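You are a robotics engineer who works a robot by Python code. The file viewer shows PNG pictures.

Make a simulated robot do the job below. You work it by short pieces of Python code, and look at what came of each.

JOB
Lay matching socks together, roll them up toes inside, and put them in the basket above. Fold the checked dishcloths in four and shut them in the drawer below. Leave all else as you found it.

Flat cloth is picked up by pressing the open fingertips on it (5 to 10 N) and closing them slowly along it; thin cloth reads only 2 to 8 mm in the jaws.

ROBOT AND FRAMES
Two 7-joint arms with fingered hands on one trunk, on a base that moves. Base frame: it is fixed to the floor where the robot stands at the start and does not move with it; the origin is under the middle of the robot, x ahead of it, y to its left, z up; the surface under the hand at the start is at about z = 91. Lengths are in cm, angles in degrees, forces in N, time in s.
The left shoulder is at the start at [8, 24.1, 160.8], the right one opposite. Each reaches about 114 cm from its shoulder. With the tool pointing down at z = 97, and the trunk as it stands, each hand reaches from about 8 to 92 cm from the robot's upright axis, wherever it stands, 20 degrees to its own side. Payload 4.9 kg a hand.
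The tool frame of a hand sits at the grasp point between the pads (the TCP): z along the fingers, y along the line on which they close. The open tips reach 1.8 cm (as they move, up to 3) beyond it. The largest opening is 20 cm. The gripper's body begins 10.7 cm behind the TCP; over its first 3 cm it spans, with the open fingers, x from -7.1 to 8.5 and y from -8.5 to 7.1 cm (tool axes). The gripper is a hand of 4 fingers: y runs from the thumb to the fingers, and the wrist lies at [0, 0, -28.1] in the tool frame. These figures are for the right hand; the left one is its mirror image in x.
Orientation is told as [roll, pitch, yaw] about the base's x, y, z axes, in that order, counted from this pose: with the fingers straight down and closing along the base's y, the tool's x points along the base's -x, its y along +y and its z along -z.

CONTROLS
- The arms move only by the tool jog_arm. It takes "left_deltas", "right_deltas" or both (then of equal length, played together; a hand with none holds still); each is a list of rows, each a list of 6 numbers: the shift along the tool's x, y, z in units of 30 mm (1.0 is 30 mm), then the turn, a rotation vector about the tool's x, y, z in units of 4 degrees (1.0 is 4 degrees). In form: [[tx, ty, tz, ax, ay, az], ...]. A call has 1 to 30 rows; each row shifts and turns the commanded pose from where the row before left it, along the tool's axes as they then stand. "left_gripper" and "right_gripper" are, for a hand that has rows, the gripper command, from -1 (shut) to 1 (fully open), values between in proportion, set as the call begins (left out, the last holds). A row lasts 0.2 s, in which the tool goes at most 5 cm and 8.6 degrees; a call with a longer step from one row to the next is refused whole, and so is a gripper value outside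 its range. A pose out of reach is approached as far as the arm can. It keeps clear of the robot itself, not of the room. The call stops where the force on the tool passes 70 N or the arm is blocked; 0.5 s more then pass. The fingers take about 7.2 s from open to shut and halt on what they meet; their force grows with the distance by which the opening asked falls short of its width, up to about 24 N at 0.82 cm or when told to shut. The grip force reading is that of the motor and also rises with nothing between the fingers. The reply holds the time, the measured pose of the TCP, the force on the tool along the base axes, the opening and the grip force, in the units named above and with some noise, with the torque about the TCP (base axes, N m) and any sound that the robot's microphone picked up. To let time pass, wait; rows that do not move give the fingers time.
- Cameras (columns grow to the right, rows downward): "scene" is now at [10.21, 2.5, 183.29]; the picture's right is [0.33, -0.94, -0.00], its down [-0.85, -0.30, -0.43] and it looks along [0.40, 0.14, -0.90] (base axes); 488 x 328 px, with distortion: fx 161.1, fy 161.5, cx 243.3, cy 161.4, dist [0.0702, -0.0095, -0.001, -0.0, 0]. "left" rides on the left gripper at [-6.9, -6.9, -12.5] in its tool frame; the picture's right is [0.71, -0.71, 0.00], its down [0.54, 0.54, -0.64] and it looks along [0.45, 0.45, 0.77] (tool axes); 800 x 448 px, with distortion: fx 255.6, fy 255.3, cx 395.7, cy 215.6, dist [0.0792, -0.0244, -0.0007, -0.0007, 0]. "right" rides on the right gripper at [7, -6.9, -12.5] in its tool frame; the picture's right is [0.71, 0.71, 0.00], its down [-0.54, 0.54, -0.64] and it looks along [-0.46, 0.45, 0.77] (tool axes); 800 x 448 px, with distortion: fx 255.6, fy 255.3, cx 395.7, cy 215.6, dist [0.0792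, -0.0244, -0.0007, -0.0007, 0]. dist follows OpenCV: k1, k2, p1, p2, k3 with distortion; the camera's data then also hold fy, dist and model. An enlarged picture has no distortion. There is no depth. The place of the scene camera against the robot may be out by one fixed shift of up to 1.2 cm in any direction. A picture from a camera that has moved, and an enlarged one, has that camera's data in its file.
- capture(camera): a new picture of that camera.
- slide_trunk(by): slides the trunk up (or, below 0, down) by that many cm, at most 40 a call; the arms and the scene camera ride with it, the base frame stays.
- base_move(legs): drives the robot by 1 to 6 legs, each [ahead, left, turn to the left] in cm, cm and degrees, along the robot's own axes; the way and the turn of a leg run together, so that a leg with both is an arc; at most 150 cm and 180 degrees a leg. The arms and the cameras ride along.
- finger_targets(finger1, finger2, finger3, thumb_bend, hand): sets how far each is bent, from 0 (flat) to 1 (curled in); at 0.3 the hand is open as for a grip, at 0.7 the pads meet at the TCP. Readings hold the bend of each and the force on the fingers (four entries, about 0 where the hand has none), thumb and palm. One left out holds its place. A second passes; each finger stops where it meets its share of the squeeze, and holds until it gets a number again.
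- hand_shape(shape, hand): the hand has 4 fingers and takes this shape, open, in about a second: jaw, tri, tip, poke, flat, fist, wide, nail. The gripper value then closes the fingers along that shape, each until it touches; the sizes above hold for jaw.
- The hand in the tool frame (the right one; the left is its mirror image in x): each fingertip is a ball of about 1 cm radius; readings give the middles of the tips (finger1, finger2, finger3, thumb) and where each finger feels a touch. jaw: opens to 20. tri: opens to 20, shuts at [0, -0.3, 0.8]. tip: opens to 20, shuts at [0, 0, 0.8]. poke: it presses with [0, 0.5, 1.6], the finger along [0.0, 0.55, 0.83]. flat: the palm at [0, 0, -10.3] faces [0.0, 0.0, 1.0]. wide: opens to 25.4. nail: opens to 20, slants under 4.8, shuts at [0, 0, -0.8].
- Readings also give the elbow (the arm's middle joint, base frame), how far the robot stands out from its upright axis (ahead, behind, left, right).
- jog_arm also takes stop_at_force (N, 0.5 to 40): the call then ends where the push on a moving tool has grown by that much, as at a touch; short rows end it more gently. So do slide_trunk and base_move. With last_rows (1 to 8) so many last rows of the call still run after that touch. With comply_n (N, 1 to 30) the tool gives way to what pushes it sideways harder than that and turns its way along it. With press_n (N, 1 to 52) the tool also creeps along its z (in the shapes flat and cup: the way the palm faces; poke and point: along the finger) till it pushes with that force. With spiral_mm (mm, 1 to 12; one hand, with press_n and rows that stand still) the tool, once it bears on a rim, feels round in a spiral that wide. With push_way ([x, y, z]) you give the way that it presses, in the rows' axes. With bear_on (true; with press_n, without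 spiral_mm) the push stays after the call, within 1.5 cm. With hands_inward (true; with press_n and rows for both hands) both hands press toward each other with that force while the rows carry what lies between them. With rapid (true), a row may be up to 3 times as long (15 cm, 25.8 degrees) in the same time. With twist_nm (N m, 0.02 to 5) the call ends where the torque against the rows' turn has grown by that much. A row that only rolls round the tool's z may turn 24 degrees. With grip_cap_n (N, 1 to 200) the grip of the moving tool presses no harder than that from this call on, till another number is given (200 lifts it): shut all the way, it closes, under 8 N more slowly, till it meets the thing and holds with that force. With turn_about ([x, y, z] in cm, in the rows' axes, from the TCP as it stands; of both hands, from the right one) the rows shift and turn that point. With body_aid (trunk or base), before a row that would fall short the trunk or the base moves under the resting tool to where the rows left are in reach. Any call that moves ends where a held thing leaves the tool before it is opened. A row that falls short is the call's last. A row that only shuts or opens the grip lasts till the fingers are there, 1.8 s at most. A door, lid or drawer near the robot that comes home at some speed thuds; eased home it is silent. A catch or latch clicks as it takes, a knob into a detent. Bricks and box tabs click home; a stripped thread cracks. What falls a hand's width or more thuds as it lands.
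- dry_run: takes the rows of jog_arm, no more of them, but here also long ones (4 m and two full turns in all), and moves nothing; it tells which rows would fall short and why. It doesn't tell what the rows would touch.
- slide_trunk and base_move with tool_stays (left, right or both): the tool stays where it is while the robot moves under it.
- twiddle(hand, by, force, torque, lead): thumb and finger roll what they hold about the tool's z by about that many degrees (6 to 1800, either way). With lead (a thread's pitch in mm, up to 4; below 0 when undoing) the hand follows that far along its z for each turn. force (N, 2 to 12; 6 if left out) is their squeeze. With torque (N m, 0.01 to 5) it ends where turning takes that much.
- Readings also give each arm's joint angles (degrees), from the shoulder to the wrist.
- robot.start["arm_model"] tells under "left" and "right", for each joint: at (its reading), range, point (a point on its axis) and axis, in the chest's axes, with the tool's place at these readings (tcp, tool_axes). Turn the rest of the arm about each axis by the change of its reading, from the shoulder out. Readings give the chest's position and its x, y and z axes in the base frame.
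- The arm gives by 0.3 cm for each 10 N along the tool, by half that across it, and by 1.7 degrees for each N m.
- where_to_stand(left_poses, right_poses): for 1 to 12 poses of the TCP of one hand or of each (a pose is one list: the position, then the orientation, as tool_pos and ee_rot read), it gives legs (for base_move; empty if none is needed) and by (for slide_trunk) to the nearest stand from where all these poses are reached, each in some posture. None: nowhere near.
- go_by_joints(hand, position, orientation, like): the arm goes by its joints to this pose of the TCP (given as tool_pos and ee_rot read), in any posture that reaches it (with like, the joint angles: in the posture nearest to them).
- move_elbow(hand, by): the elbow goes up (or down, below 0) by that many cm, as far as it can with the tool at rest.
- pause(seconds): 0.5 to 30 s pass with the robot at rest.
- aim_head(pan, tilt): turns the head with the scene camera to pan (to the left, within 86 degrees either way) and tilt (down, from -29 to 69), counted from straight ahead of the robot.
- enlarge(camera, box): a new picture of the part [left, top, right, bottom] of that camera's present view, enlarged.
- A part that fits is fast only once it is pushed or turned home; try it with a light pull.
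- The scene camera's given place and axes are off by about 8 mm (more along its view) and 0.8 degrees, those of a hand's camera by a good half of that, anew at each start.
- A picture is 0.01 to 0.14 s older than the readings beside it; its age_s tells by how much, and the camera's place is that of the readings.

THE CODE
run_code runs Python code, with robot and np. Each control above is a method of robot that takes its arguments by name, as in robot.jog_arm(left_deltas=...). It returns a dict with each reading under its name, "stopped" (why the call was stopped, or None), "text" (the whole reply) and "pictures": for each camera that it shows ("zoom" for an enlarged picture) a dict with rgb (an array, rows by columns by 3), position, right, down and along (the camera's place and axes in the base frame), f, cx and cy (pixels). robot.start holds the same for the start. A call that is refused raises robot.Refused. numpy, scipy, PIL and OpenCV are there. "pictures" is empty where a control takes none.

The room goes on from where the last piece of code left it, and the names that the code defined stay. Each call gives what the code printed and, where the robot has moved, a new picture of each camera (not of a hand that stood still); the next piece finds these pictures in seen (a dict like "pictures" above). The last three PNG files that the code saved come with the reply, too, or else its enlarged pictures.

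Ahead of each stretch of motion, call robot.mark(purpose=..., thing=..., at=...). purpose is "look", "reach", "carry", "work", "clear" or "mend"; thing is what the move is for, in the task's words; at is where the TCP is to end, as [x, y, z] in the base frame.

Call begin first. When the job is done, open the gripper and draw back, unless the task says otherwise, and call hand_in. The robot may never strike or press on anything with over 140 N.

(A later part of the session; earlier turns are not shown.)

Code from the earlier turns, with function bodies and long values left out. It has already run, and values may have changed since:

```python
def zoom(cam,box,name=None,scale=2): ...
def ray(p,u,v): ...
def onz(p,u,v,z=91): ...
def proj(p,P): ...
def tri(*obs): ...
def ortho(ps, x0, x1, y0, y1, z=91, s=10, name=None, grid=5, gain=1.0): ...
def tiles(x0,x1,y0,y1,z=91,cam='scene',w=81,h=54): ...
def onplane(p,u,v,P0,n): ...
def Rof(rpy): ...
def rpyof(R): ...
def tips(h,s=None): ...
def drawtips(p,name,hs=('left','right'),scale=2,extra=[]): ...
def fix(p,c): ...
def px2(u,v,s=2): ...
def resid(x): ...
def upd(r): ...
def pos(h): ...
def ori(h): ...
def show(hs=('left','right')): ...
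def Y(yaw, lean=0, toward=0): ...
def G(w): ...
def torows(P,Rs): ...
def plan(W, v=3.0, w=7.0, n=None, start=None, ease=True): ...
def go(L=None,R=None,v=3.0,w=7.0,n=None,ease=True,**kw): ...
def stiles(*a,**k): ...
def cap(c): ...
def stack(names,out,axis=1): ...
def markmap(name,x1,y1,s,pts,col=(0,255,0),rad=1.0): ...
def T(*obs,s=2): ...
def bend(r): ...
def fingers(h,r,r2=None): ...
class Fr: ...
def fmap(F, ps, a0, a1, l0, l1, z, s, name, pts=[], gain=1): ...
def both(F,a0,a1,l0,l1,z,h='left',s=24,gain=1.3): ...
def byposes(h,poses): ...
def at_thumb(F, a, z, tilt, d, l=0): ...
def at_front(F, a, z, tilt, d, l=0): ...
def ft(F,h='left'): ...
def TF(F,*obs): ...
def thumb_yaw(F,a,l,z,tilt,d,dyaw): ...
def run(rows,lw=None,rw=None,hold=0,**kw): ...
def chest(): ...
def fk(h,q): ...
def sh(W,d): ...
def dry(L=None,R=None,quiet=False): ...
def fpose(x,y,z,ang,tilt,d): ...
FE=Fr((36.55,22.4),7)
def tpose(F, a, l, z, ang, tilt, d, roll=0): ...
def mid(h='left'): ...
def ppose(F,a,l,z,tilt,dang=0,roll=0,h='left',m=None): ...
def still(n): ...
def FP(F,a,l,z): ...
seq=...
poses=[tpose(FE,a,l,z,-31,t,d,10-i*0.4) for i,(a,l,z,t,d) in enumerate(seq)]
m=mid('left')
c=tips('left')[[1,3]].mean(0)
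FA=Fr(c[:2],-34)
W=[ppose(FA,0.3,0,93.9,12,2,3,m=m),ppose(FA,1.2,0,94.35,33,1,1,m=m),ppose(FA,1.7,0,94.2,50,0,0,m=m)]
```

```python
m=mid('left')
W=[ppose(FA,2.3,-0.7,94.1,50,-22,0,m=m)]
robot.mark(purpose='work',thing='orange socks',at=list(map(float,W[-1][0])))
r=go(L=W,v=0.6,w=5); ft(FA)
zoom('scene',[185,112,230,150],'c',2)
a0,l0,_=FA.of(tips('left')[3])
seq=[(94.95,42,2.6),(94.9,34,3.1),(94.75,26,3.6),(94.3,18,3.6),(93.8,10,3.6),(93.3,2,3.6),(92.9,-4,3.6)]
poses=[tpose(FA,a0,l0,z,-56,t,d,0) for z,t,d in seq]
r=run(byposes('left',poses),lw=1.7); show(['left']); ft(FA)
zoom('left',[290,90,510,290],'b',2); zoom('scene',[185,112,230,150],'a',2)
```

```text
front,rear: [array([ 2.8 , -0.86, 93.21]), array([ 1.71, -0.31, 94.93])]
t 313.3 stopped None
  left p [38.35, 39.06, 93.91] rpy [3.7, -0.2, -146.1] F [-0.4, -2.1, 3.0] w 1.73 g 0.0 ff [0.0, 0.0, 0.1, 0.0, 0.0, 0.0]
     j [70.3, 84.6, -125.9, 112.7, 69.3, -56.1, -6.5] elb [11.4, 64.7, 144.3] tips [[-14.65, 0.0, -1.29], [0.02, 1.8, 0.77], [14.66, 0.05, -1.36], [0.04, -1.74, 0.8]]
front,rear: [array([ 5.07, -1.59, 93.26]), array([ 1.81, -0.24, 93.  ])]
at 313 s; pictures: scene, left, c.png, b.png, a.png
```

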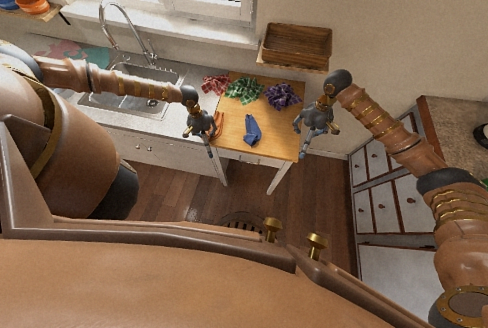

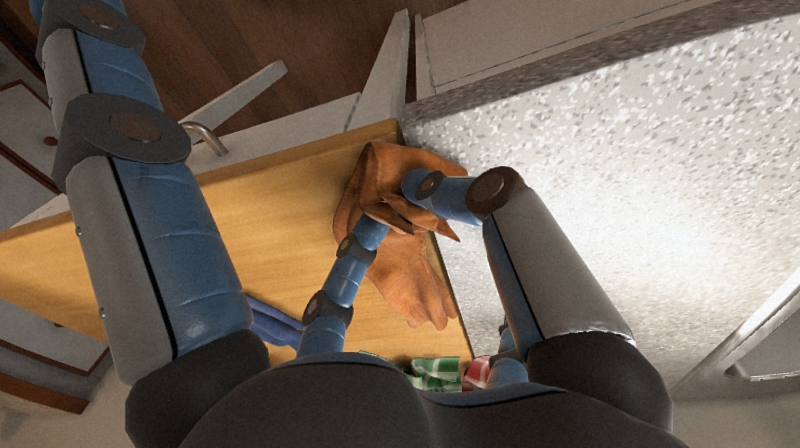

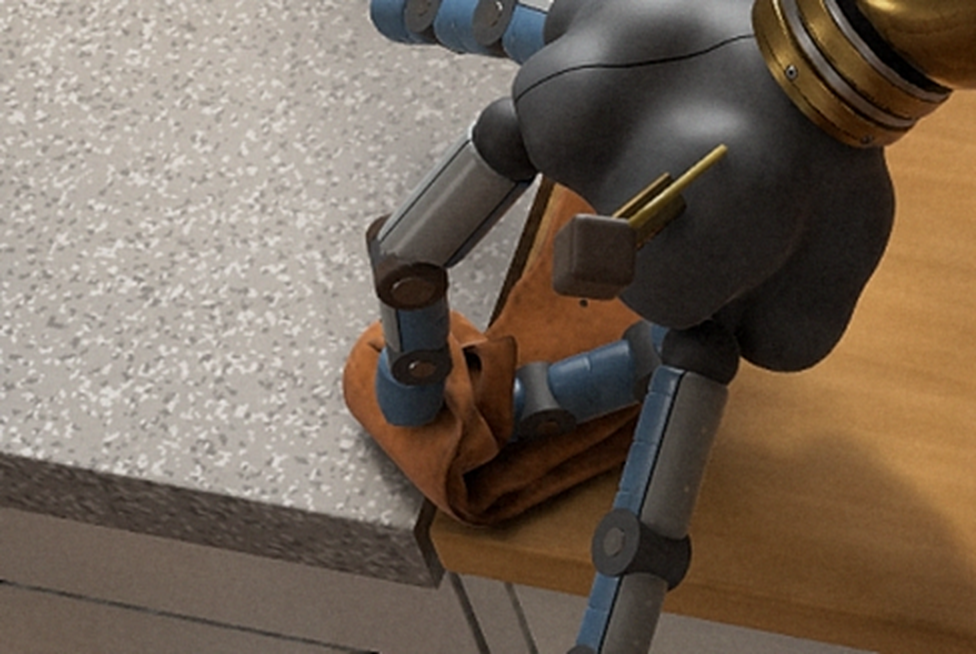

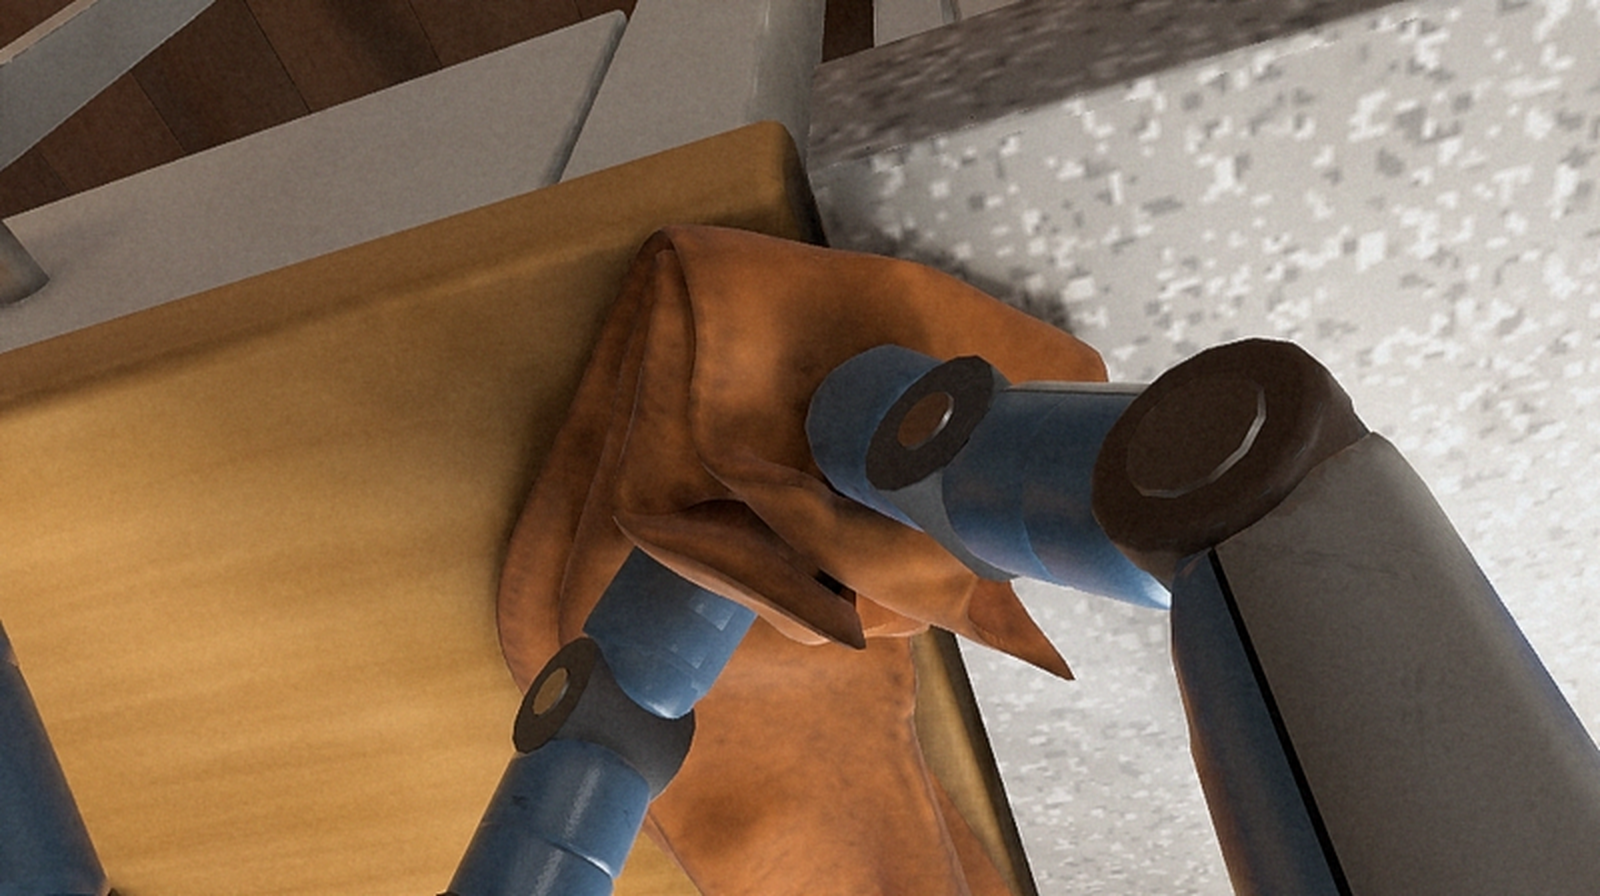

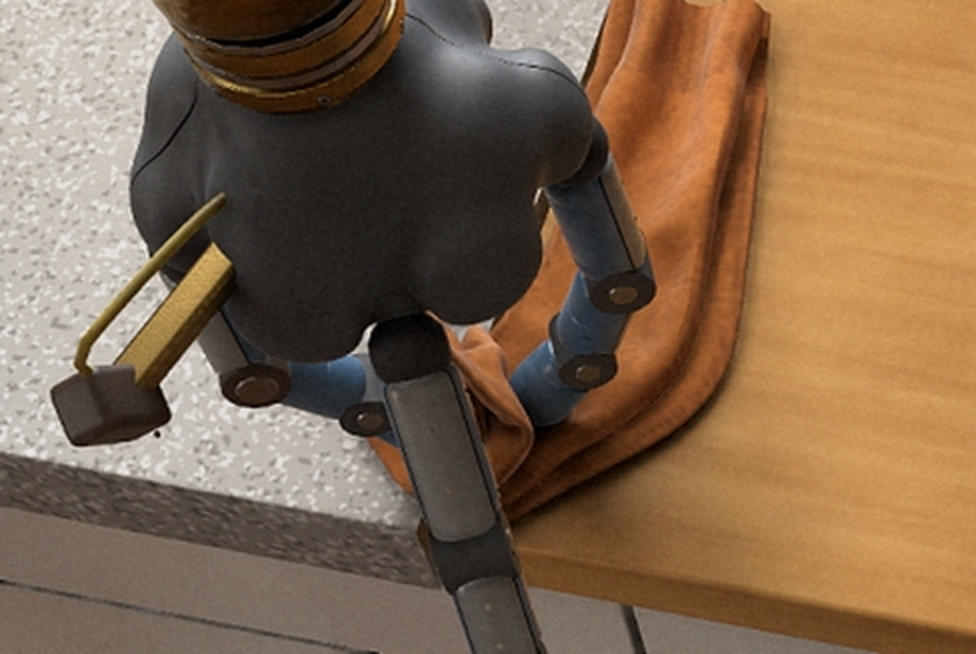

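```python
a0,l0,_=FA.of(tips('left')[3])
seq=[(-5,4.1),(-5,4.65),(-5,5.2),(-5,5.75),(-5,6.3),(-5,6.85),(-5,7.0)]
poses=[tpose(FA,a0,l0,92.9,-56,t,d,0) for t,d in seq]
robot.mark(purpose='work',thing='orange socks',at=list(map(float,poses[-1][0])))
r=run(byposes('left',poses),lw=5.1); show(['left']); ft(FE)
zoom('left',[290,90,510,290],'b',2); zoom('scene',[185,112,230,150],'a',2); both(FE,-8,24,6,28,92.3,s=22)
```

```text
t 315.1 stopped None
  left p [39.25, 37.72, 94.04] rpy [5.0, 0.2, -146.1] F [-1.3, -1.0, 2.9] w 5.04 g 0.1 ff [0.1, 0.0, 0.0, 0.0, 0.1, 0.0]
     j [69.4, 84.4, -125.4, 112.7, 69.0, -55.3, -5.4] elb [12.1, 64.3, 144.0] tips [[-14.65, 0.0, -1.29], [-0.08, 3.48, 0.79], [14.66, 0.05, -1.36], [-0.03, -3.51, 0.85]]
front,rear: [array([ 6.08, 11.69, 93.56]), array([ 2.98, 17.92, 92.89])]
at 315 s; pictures: scene, left, b.png, a.png, o.png
```

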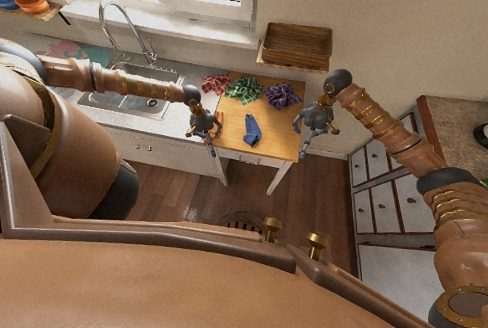

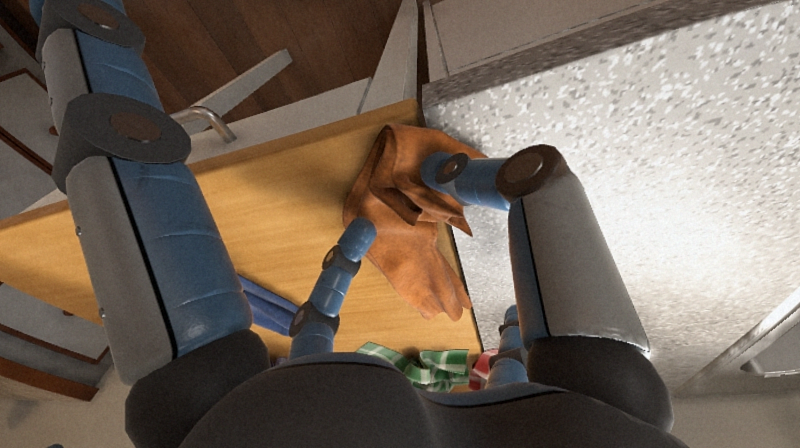

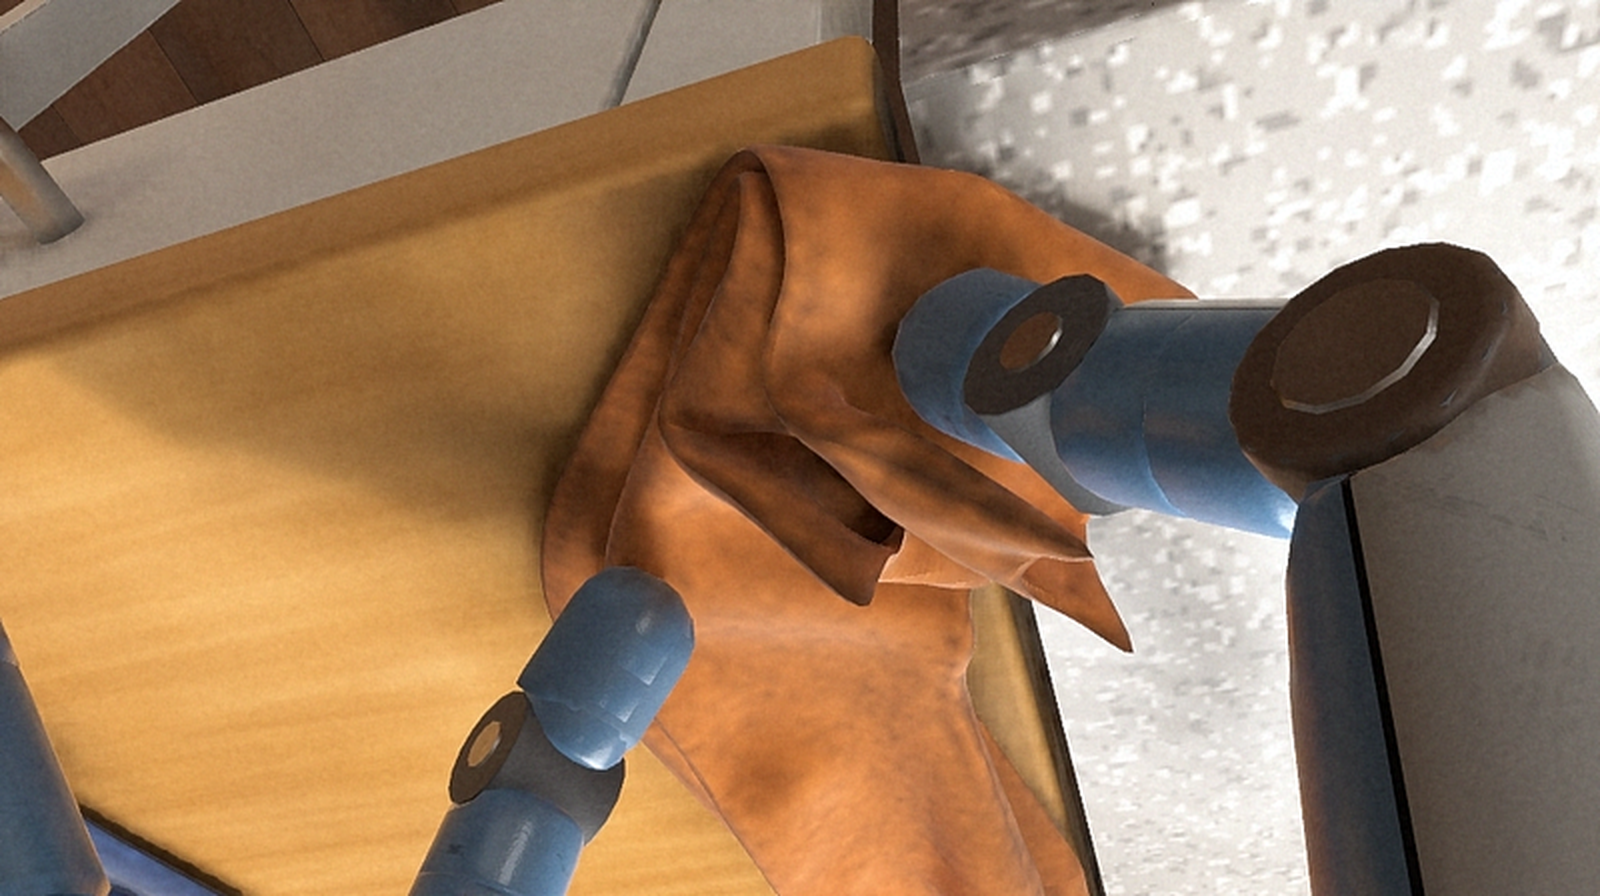

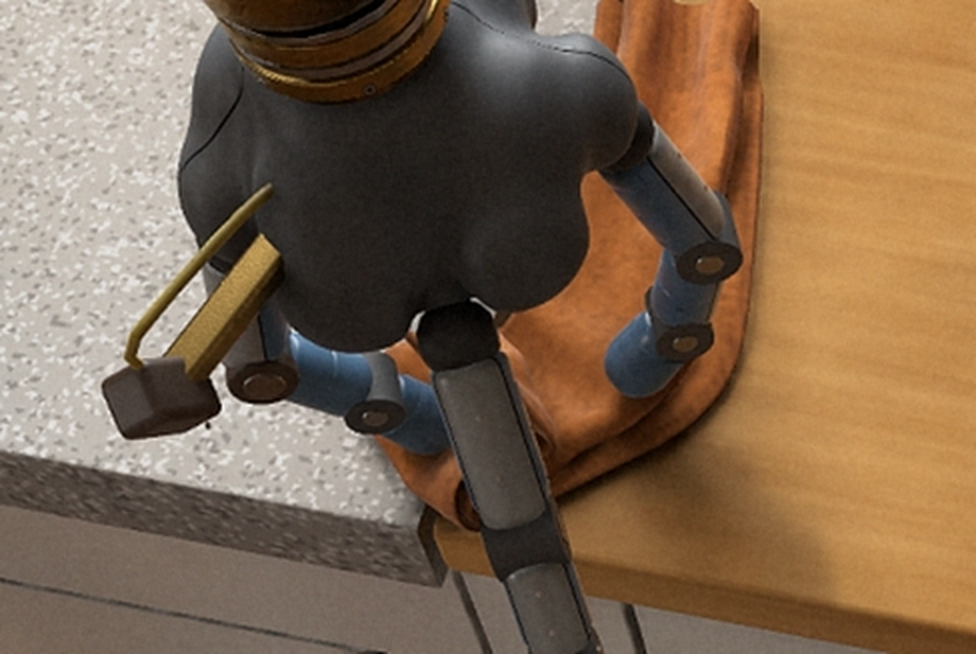

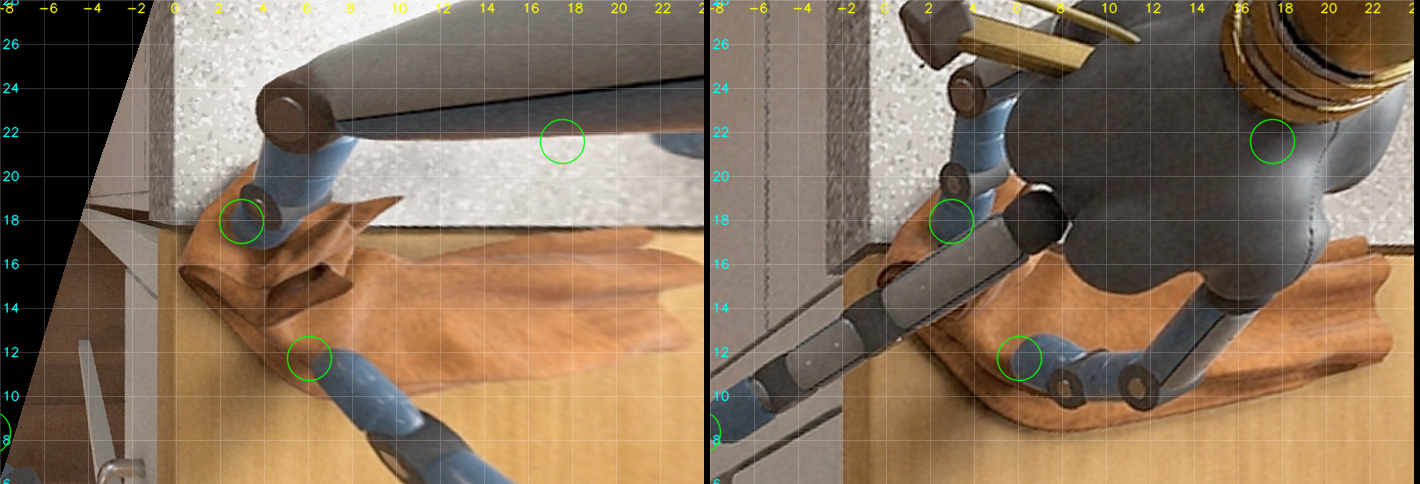

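```python
d=7.0
W=[tpose(FE,3.0,17.9,94.3,-52,-8,d),tpose(FE,4.9,16.9,94.6,-46,-9,d),tpose(FE,5.2,16.7,92.95,-42,-10,d)]
robot.mark(purpose='work',thing='orange socks',at=list(map(float,W[-1][0])))
r=go(L=W,v=0.8,w=4); show(['left']); ft(FE)
zoom('left',[290,90,510,290],'b',2); zoom('scene',[185,112,230,150],'a',2); both(FE,-8,24,6,28,92.3,s=22)
```

```text
t 317.5 stopped None
  left p [42.17, 37.38, 94.35] rpy [10.0, -0.4, -131.8] F [0.4, -1.1, 3.5] w 5.05 g 0.0 ff [0.1, 0.1, 0.0, 0.1, 0.0, 0.1]
     j [71.5, 81.5, -122.4, 111.0, 67.6, -53.7, 5.7] elb [10.6, 64.6, 141.9] tips [[-14.65, 0.0, -1.29], [-0.08, 3.48, 0.79], [14.66, 0.05, -1.36], [-0.03, -3.51, 0.85]]
front,rear: [array([ 9.69, 11.45, 94.18]), array([ 5.19, 16.65, 92.9 ])]
at 317 s; pictures: scene, left, b.png, a.png, o.png
```

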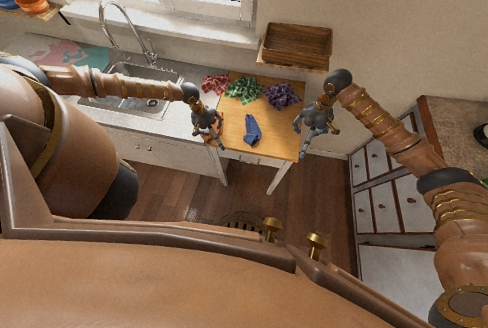

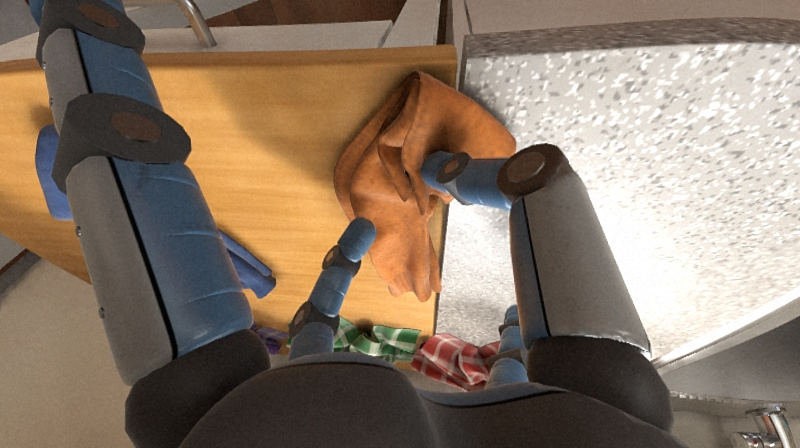

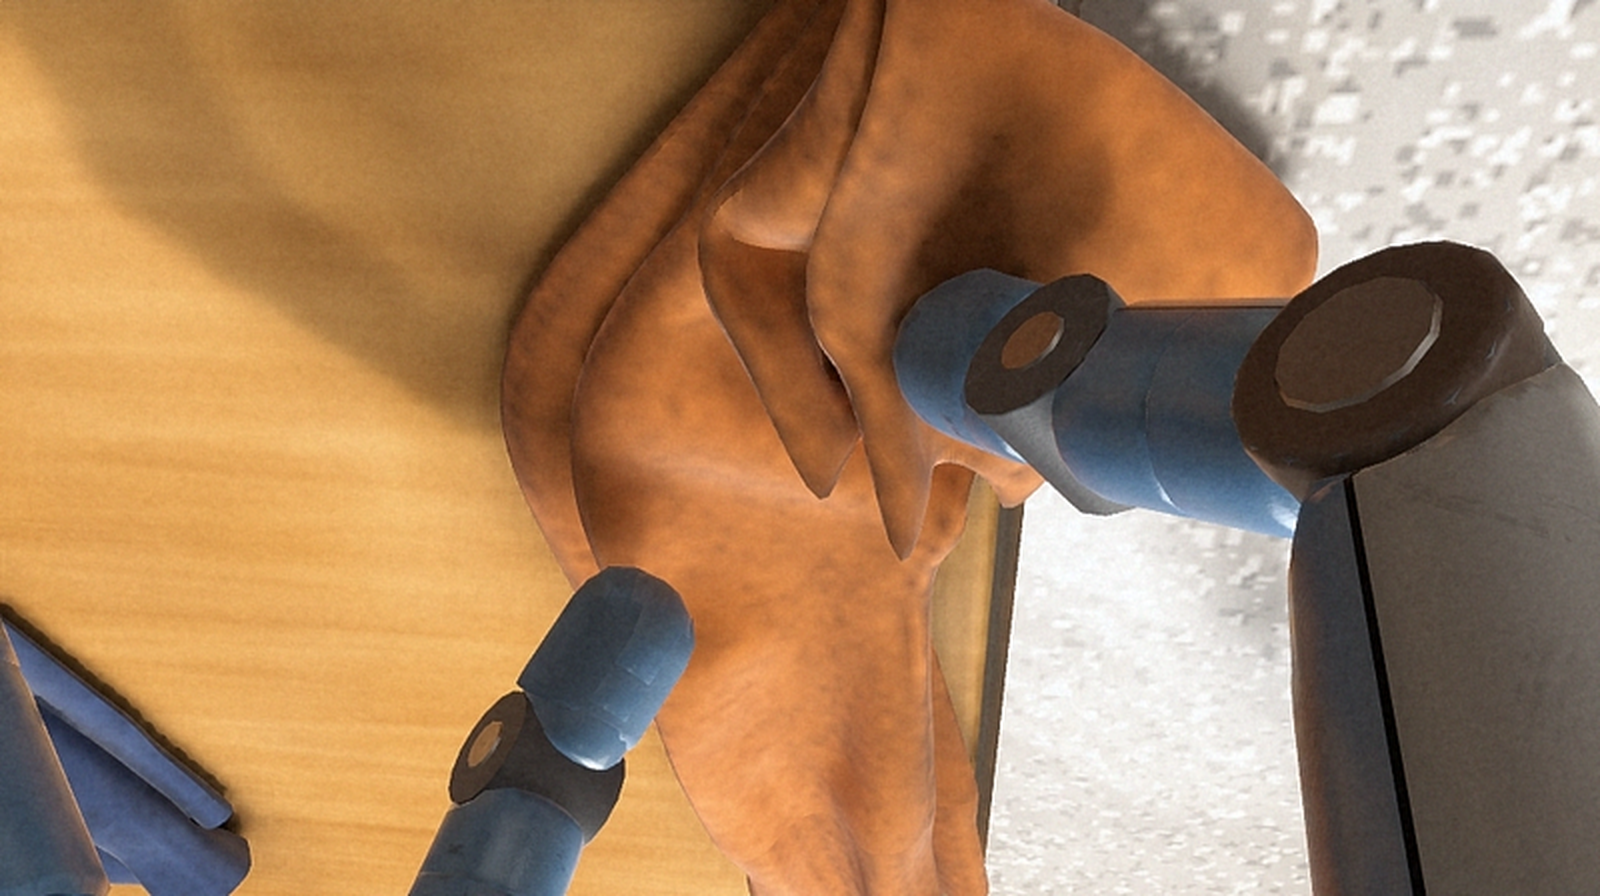

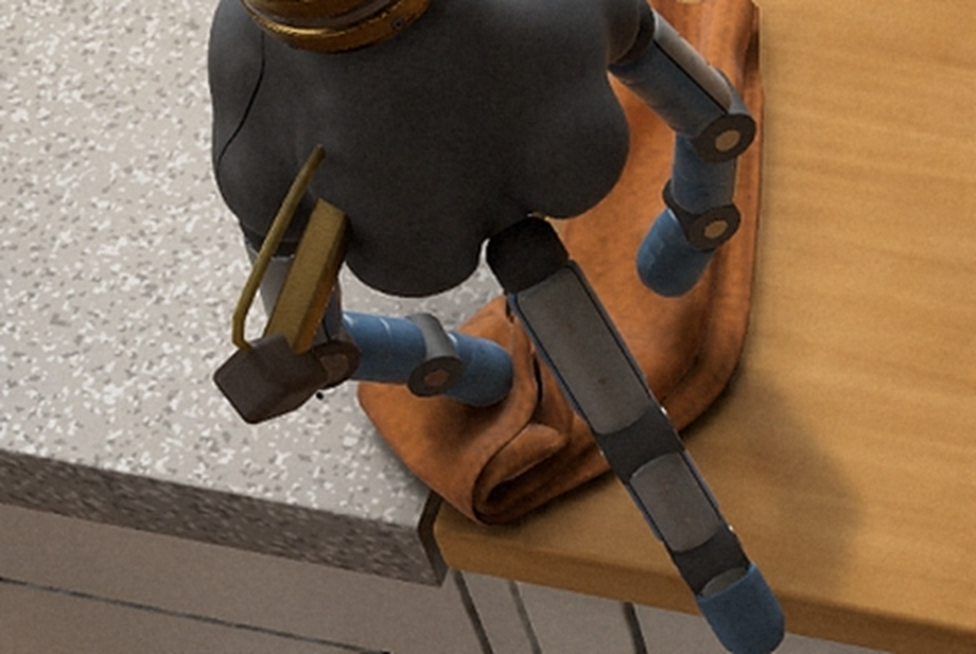

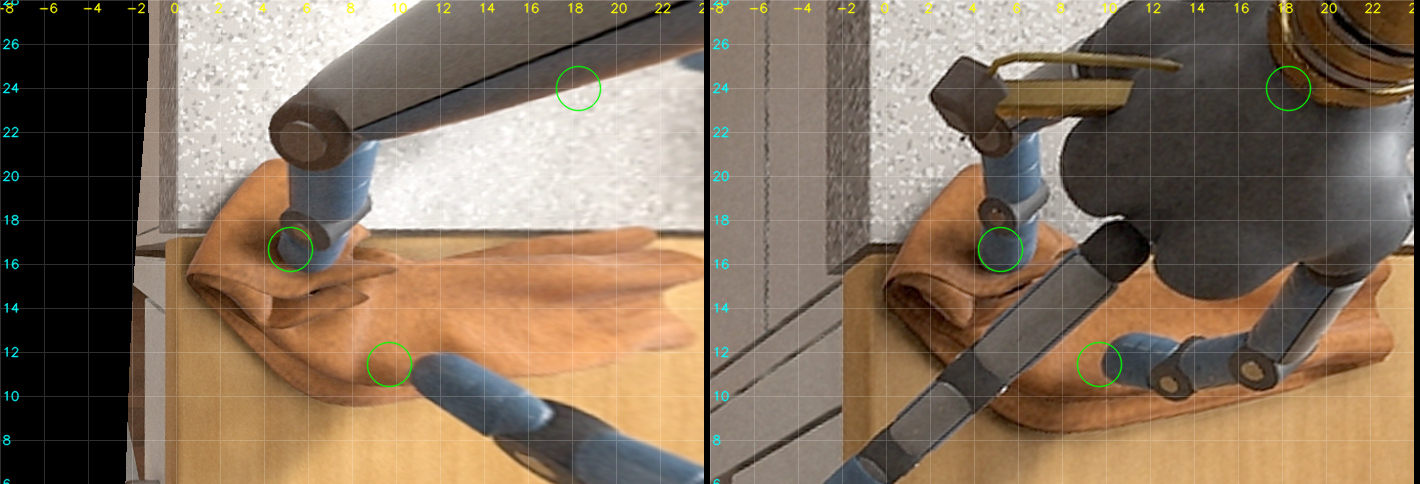

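```python
d=7.0
W=[tpose(FE,1.7,14.2,92.8,-32,-10,d)]
robot.mark(purpose='work',thing='orange socks',at=list(map(float,W[-1][0])))
r=go(L=W,v=0.9,w=4); show(['left']); ft(FE)
zoom('left',[290,60,510,290],'b',2); zoom('scene',[185,112,230,150],'a',2); both(FE,-8,24,4,26,92.0,s=22)
```

```text
t 319.0 stopped None
  left p [39.31, 34.95, 94.23] rpy [10.0, 0.4, -121.9] F [0.9, -1.3, 4.3] w 5.17 g 0.1 ff [0.0, 0.0, 0.0, 0.0, 0.0, 0.1]
     j [73.7, 78.5, -122.8, 117.4, 58.0, -58.4, 22.8] elb [8.8, 64.7, 139.5] tips [[-14.65, 0.0, -1.29], [-0.08, 3.48, 0.79], [14.66, 0.05, -1.36], [-0.03, -3.51, 0.85]]
front,rear: [array([ 6.99,  9.82, 94.06]), array([ 1.68, 14.18, 92.78])]
at 319 s; pictures: scene, left, b.png, a.png, o.png
```

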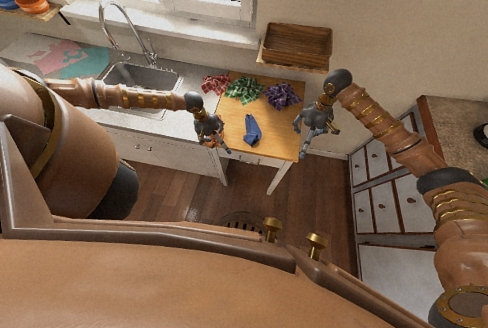

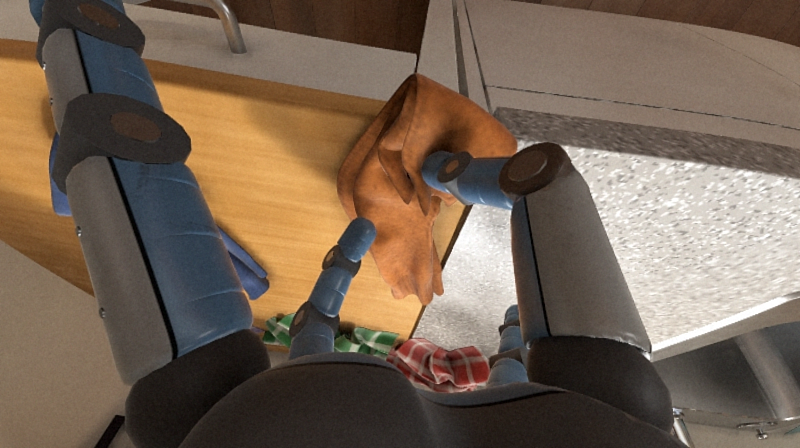

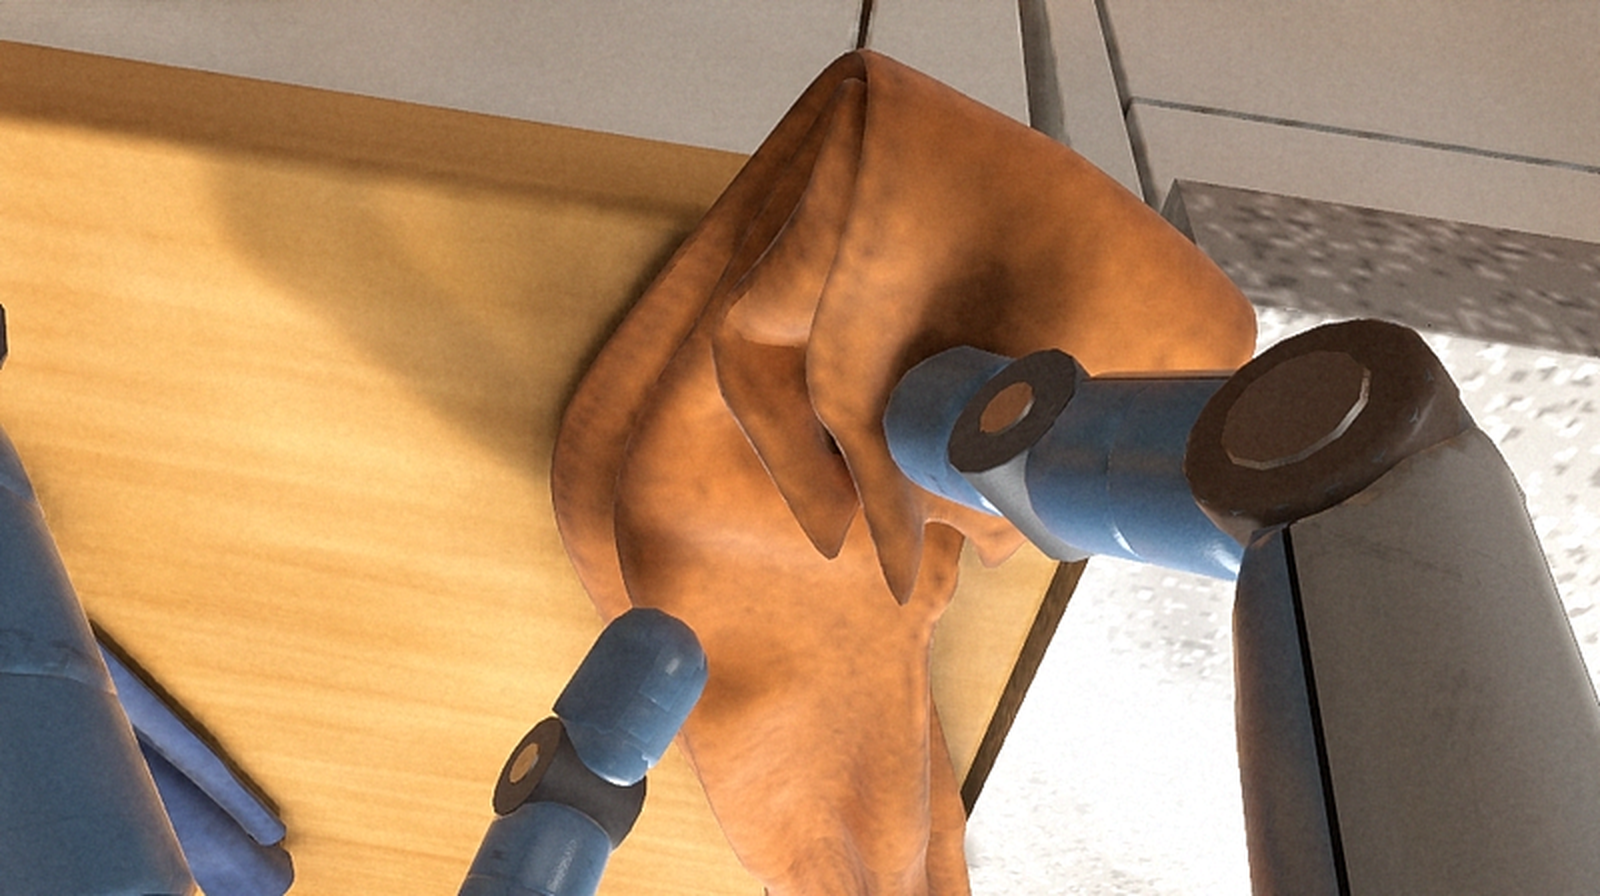

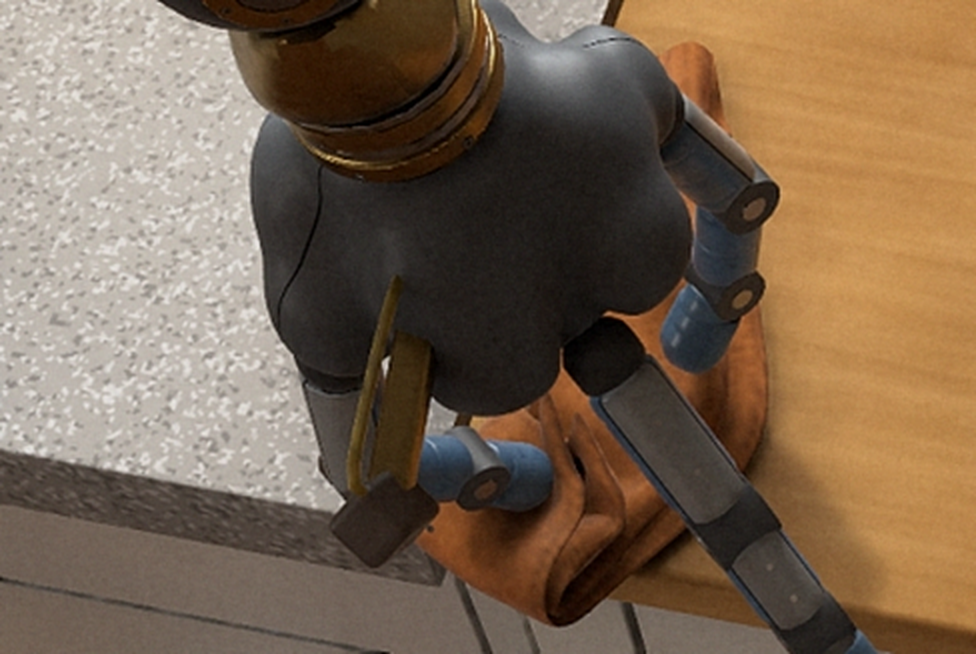

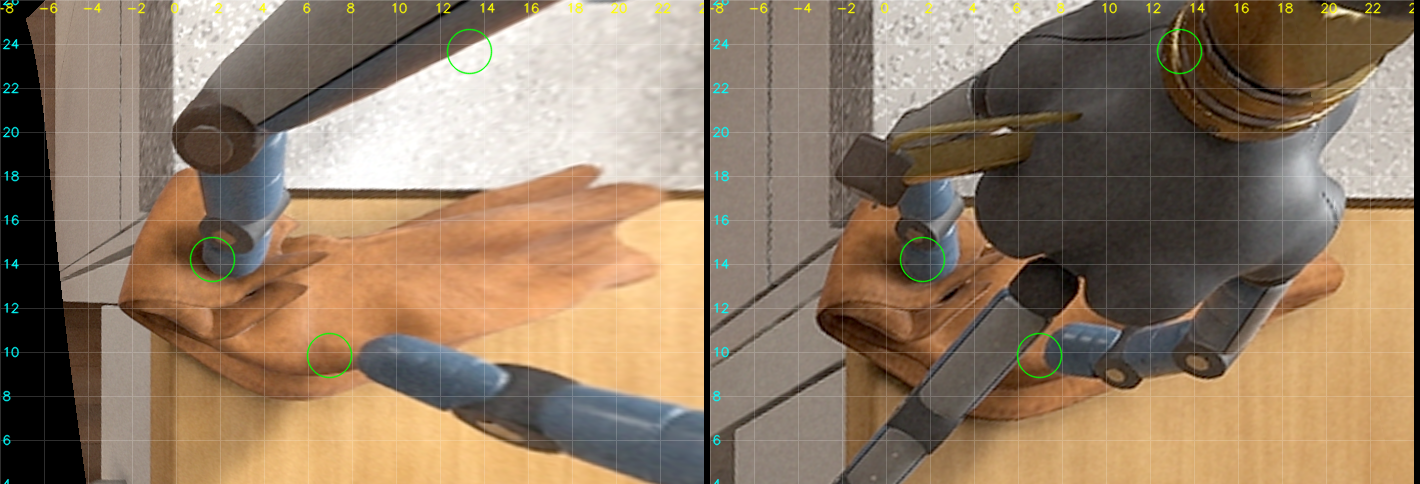

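```python
W=[tpose(FE,1.3,14.4,96.0,-30,-10,7.2,2),tpose(FE,-3.6,16.3,95.8,-27,-20,7.8,6),tpose(FE,-5.6,17.0,91.5,-25,-36,8.8,9)]
if dry(L=W+[tpose(FE,-4,16,88.2,-25,-43,8.8,10),tpose(FE,-1.2,14.2,88,-25,-43,8.8,10)]):
    robot.mark(purpose='reach',thing='orange socks',at=list(map(float,W[-1][0])))
    r=go(L=W,v=1.6,w=5,lw=7.1)
    show(['left']); ft(FE)
    zoom('left',[270,110,510,310],'b',2); zoom('scene',[185,112,230,150],'a',2)
```

```text
every row is in reach
t 321.5 stopped None
  left p [31.49, 36.81, 94.54] rpy [36.2, 8.9, -115.2] F [0.6, -1.5, 0.1] w 7.07 g 0.0 ff [0.1, 0.0, 0.1, 0.1, 0.0, 0.1]
     j [103.6, 72.5, -139.6, 131.2, 11.9, -40.7, 34.5] elb [-13.9, 65.3, 134.4] tips [[-14.65, 0.0, -1.29], [0.01, 4.43, 0.8], [14.66, 0.05, -1.36], [-0.05, -4.53, 0.81]]
front,rear: [array([ 0.  , 12.51, 96.49]), array([-5.71, 17.01, 91.24])]
at 322 s; pictures: scene, left, b.png, a.png
```

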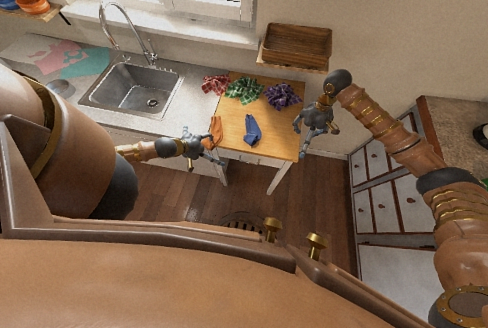

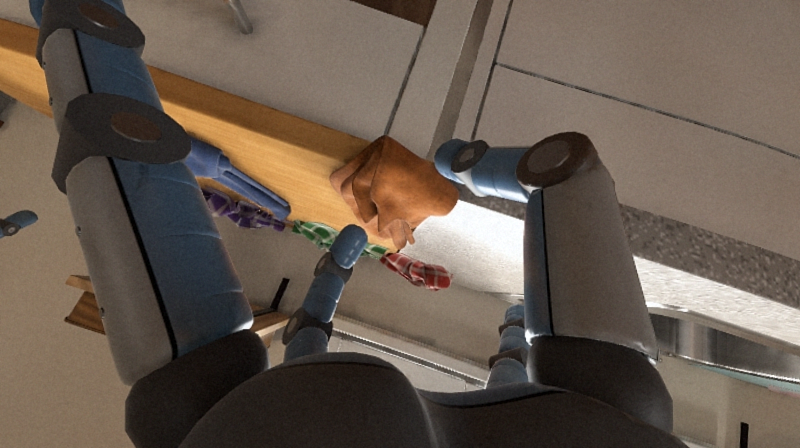

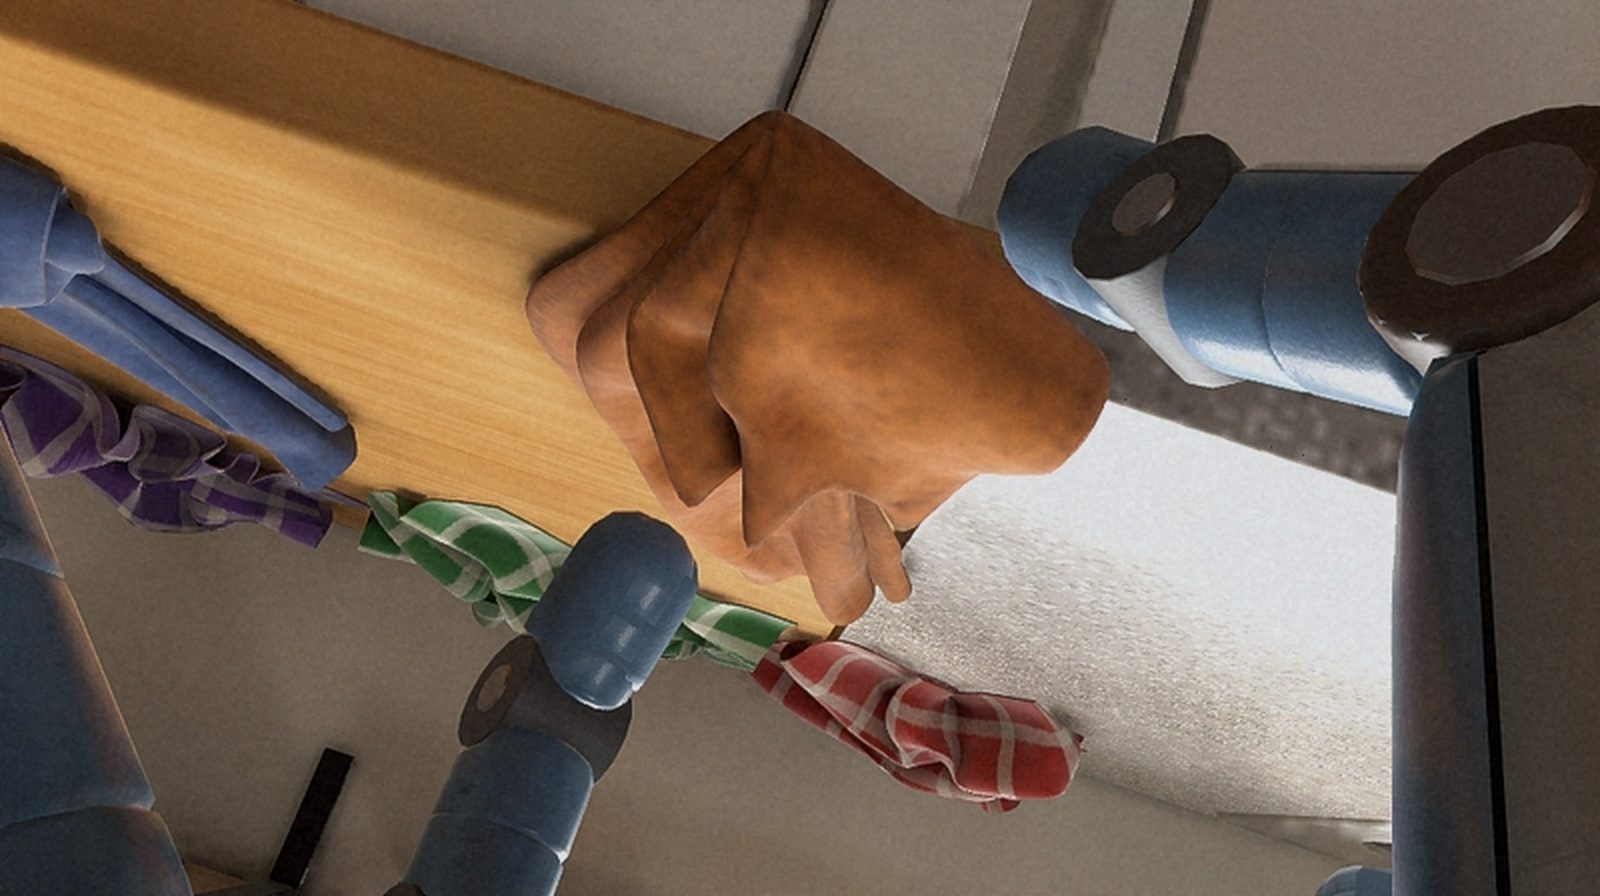

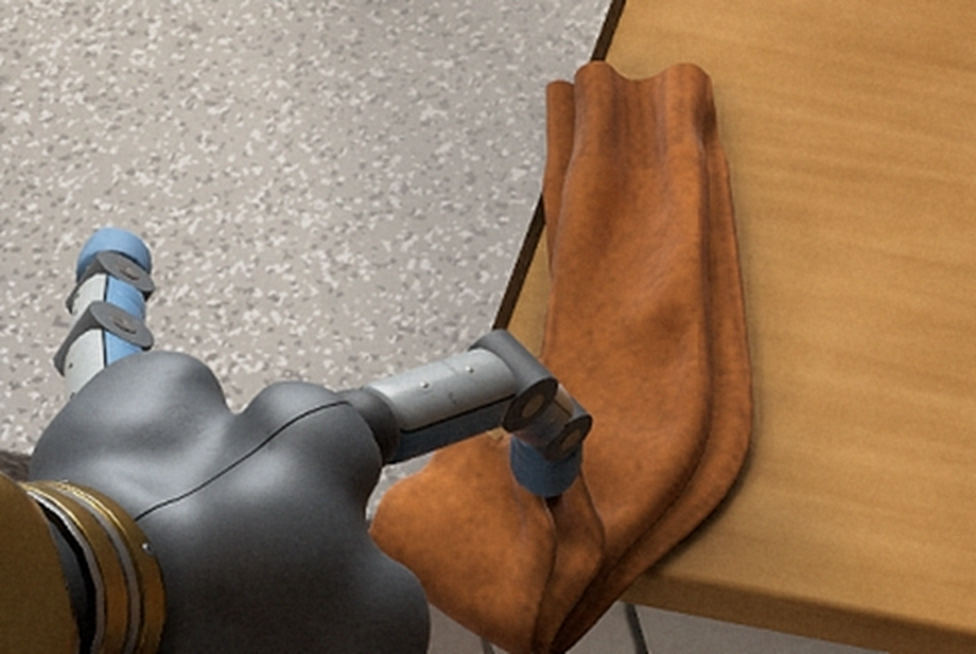

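```python
print('right corner',TF(FE,('b',778,112),('a',545,657)))
print('left corner',TF(FE,('b',1108,385),('a',371,525)))
print('L right horn',TF(FE,('b',748,545),('a',545,460)))
print('L shoulder',TF(FE,('b',713,380),('a',555,540)))
print('U shoulder',TF(FE,('b',628,320),('a',604,555)))
```

```text
right corner (array([-3.05, 12.58, 89.65]), [0.21, 0.21])
left corner (array([-0.25, 19.12, 91.06]), [0.09, 0.09])
L right horn (array([ 1.42, 13.5 , 95.  ]), [0.78, 0.78])
L shoulder (array([-0.44, 12.55, 93.08]), [0.38, 0.38])
U shoulder (array([-0.36, 10.93, 92.54]), [0.31, 0.31])
at 322 s; pictures: none, as the robot has not moved
```

```python
W=[tpose(FE,-4.3,16.2,88.3,-23,-42,9.3,10),tpose(FE,-1.15,14.9,88.0,-22,-43,9.5,10)]
seq=[(-1.15,89.0,-43,9.05),(-1.15,90.0,-43,8.5),(-1.15,90.8,-43,7.95),(-1.15,91.4,-43,7.4),(-1.05,91.9,-42,6.85),(-.85,92.3,-41,6.3),(-.55,92.55,-39,5.75),(-.3,92.65,-35,5.2),(-.1,92.65,-29,4.65),(0.1,92.65,-22,4.1),(0.25,92.65,-15,3.6),(0.35,92.65,-10,3.5)]
poses=[tpose(FE,a,14.9,z,-22,t,d,10-i*0.5) for i,(a,z,t,d) in enumerate(seq)]
if dry(L=W+poses[2::3]):
    robot.mark(purpose='reach',thing='orange socks',at=list(map(float,poses[-1][0])))
    r=go(L=W,v=1.5,w=4,lw=7.6)
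    show(['left']); ft(FE)
    zoom('left',[270,110,510,310],'c',2)
    if not r['bad']:
        r=run(byposes('left',poses),lw=1.6,grip_cap_n=8)
        show(['left']); ft(FE)
        zoom('left',[290,90,510,290],'b',2); zoom('scene',[185,112,230,150],'a',2)
```

```text
every row is in reach
t 323.2 stopped None
  left p [36.08, 35.32, 91.82] rpy [43.0, 9.7, -111.9] F [0.4, -1.3, 0.9] w 7.56 g 0.0 ff [0.0, 0.0, 0.0, 0.0, 0.0, 0.1]
     j [98.9, 68.1, -141.1, 124.5, -2.9, -37.0, 48.6] elb [-10.4, 64.3, 131.0] tips [[-14.65, 0.0, -1.29], [0.04, 4.81, 0.86], [14.66, 0.05, -1.36], [-0.05, -4.77, 0.81]]
front,rear: [array([ 4.5 , 10.54, 94.44]), array([-1.17, 14.82, 88.02])]
t 326.7 stopped None
  left p [36.6, 36.53, 93.72] rpy [9.9, 4.6, -112.1] F [-0.3, -1.3, 1.3] w 1.56 g 1.0 ff [0.1, 0.1, 0.1, 0.0, 0.0, 0.1]
     j [68.9, 86.8, -132.2, 122.0, 48.6, -53.5, 47.7] elb [12.2, 64.5, 145.4] tips [[-12.39, -0.02, 0.21], [-0.09, 1.15, 0.47], [12.99, -0.01, -0.04], [0.01, -1.58, 0.74]]
front,rear: [array([ 2.8 , 13.37, 93.45]), array([ 0.57, 14.79, 92.72])]
at 327 s; pictures: scene, left, c.png, b.png, a.png
```

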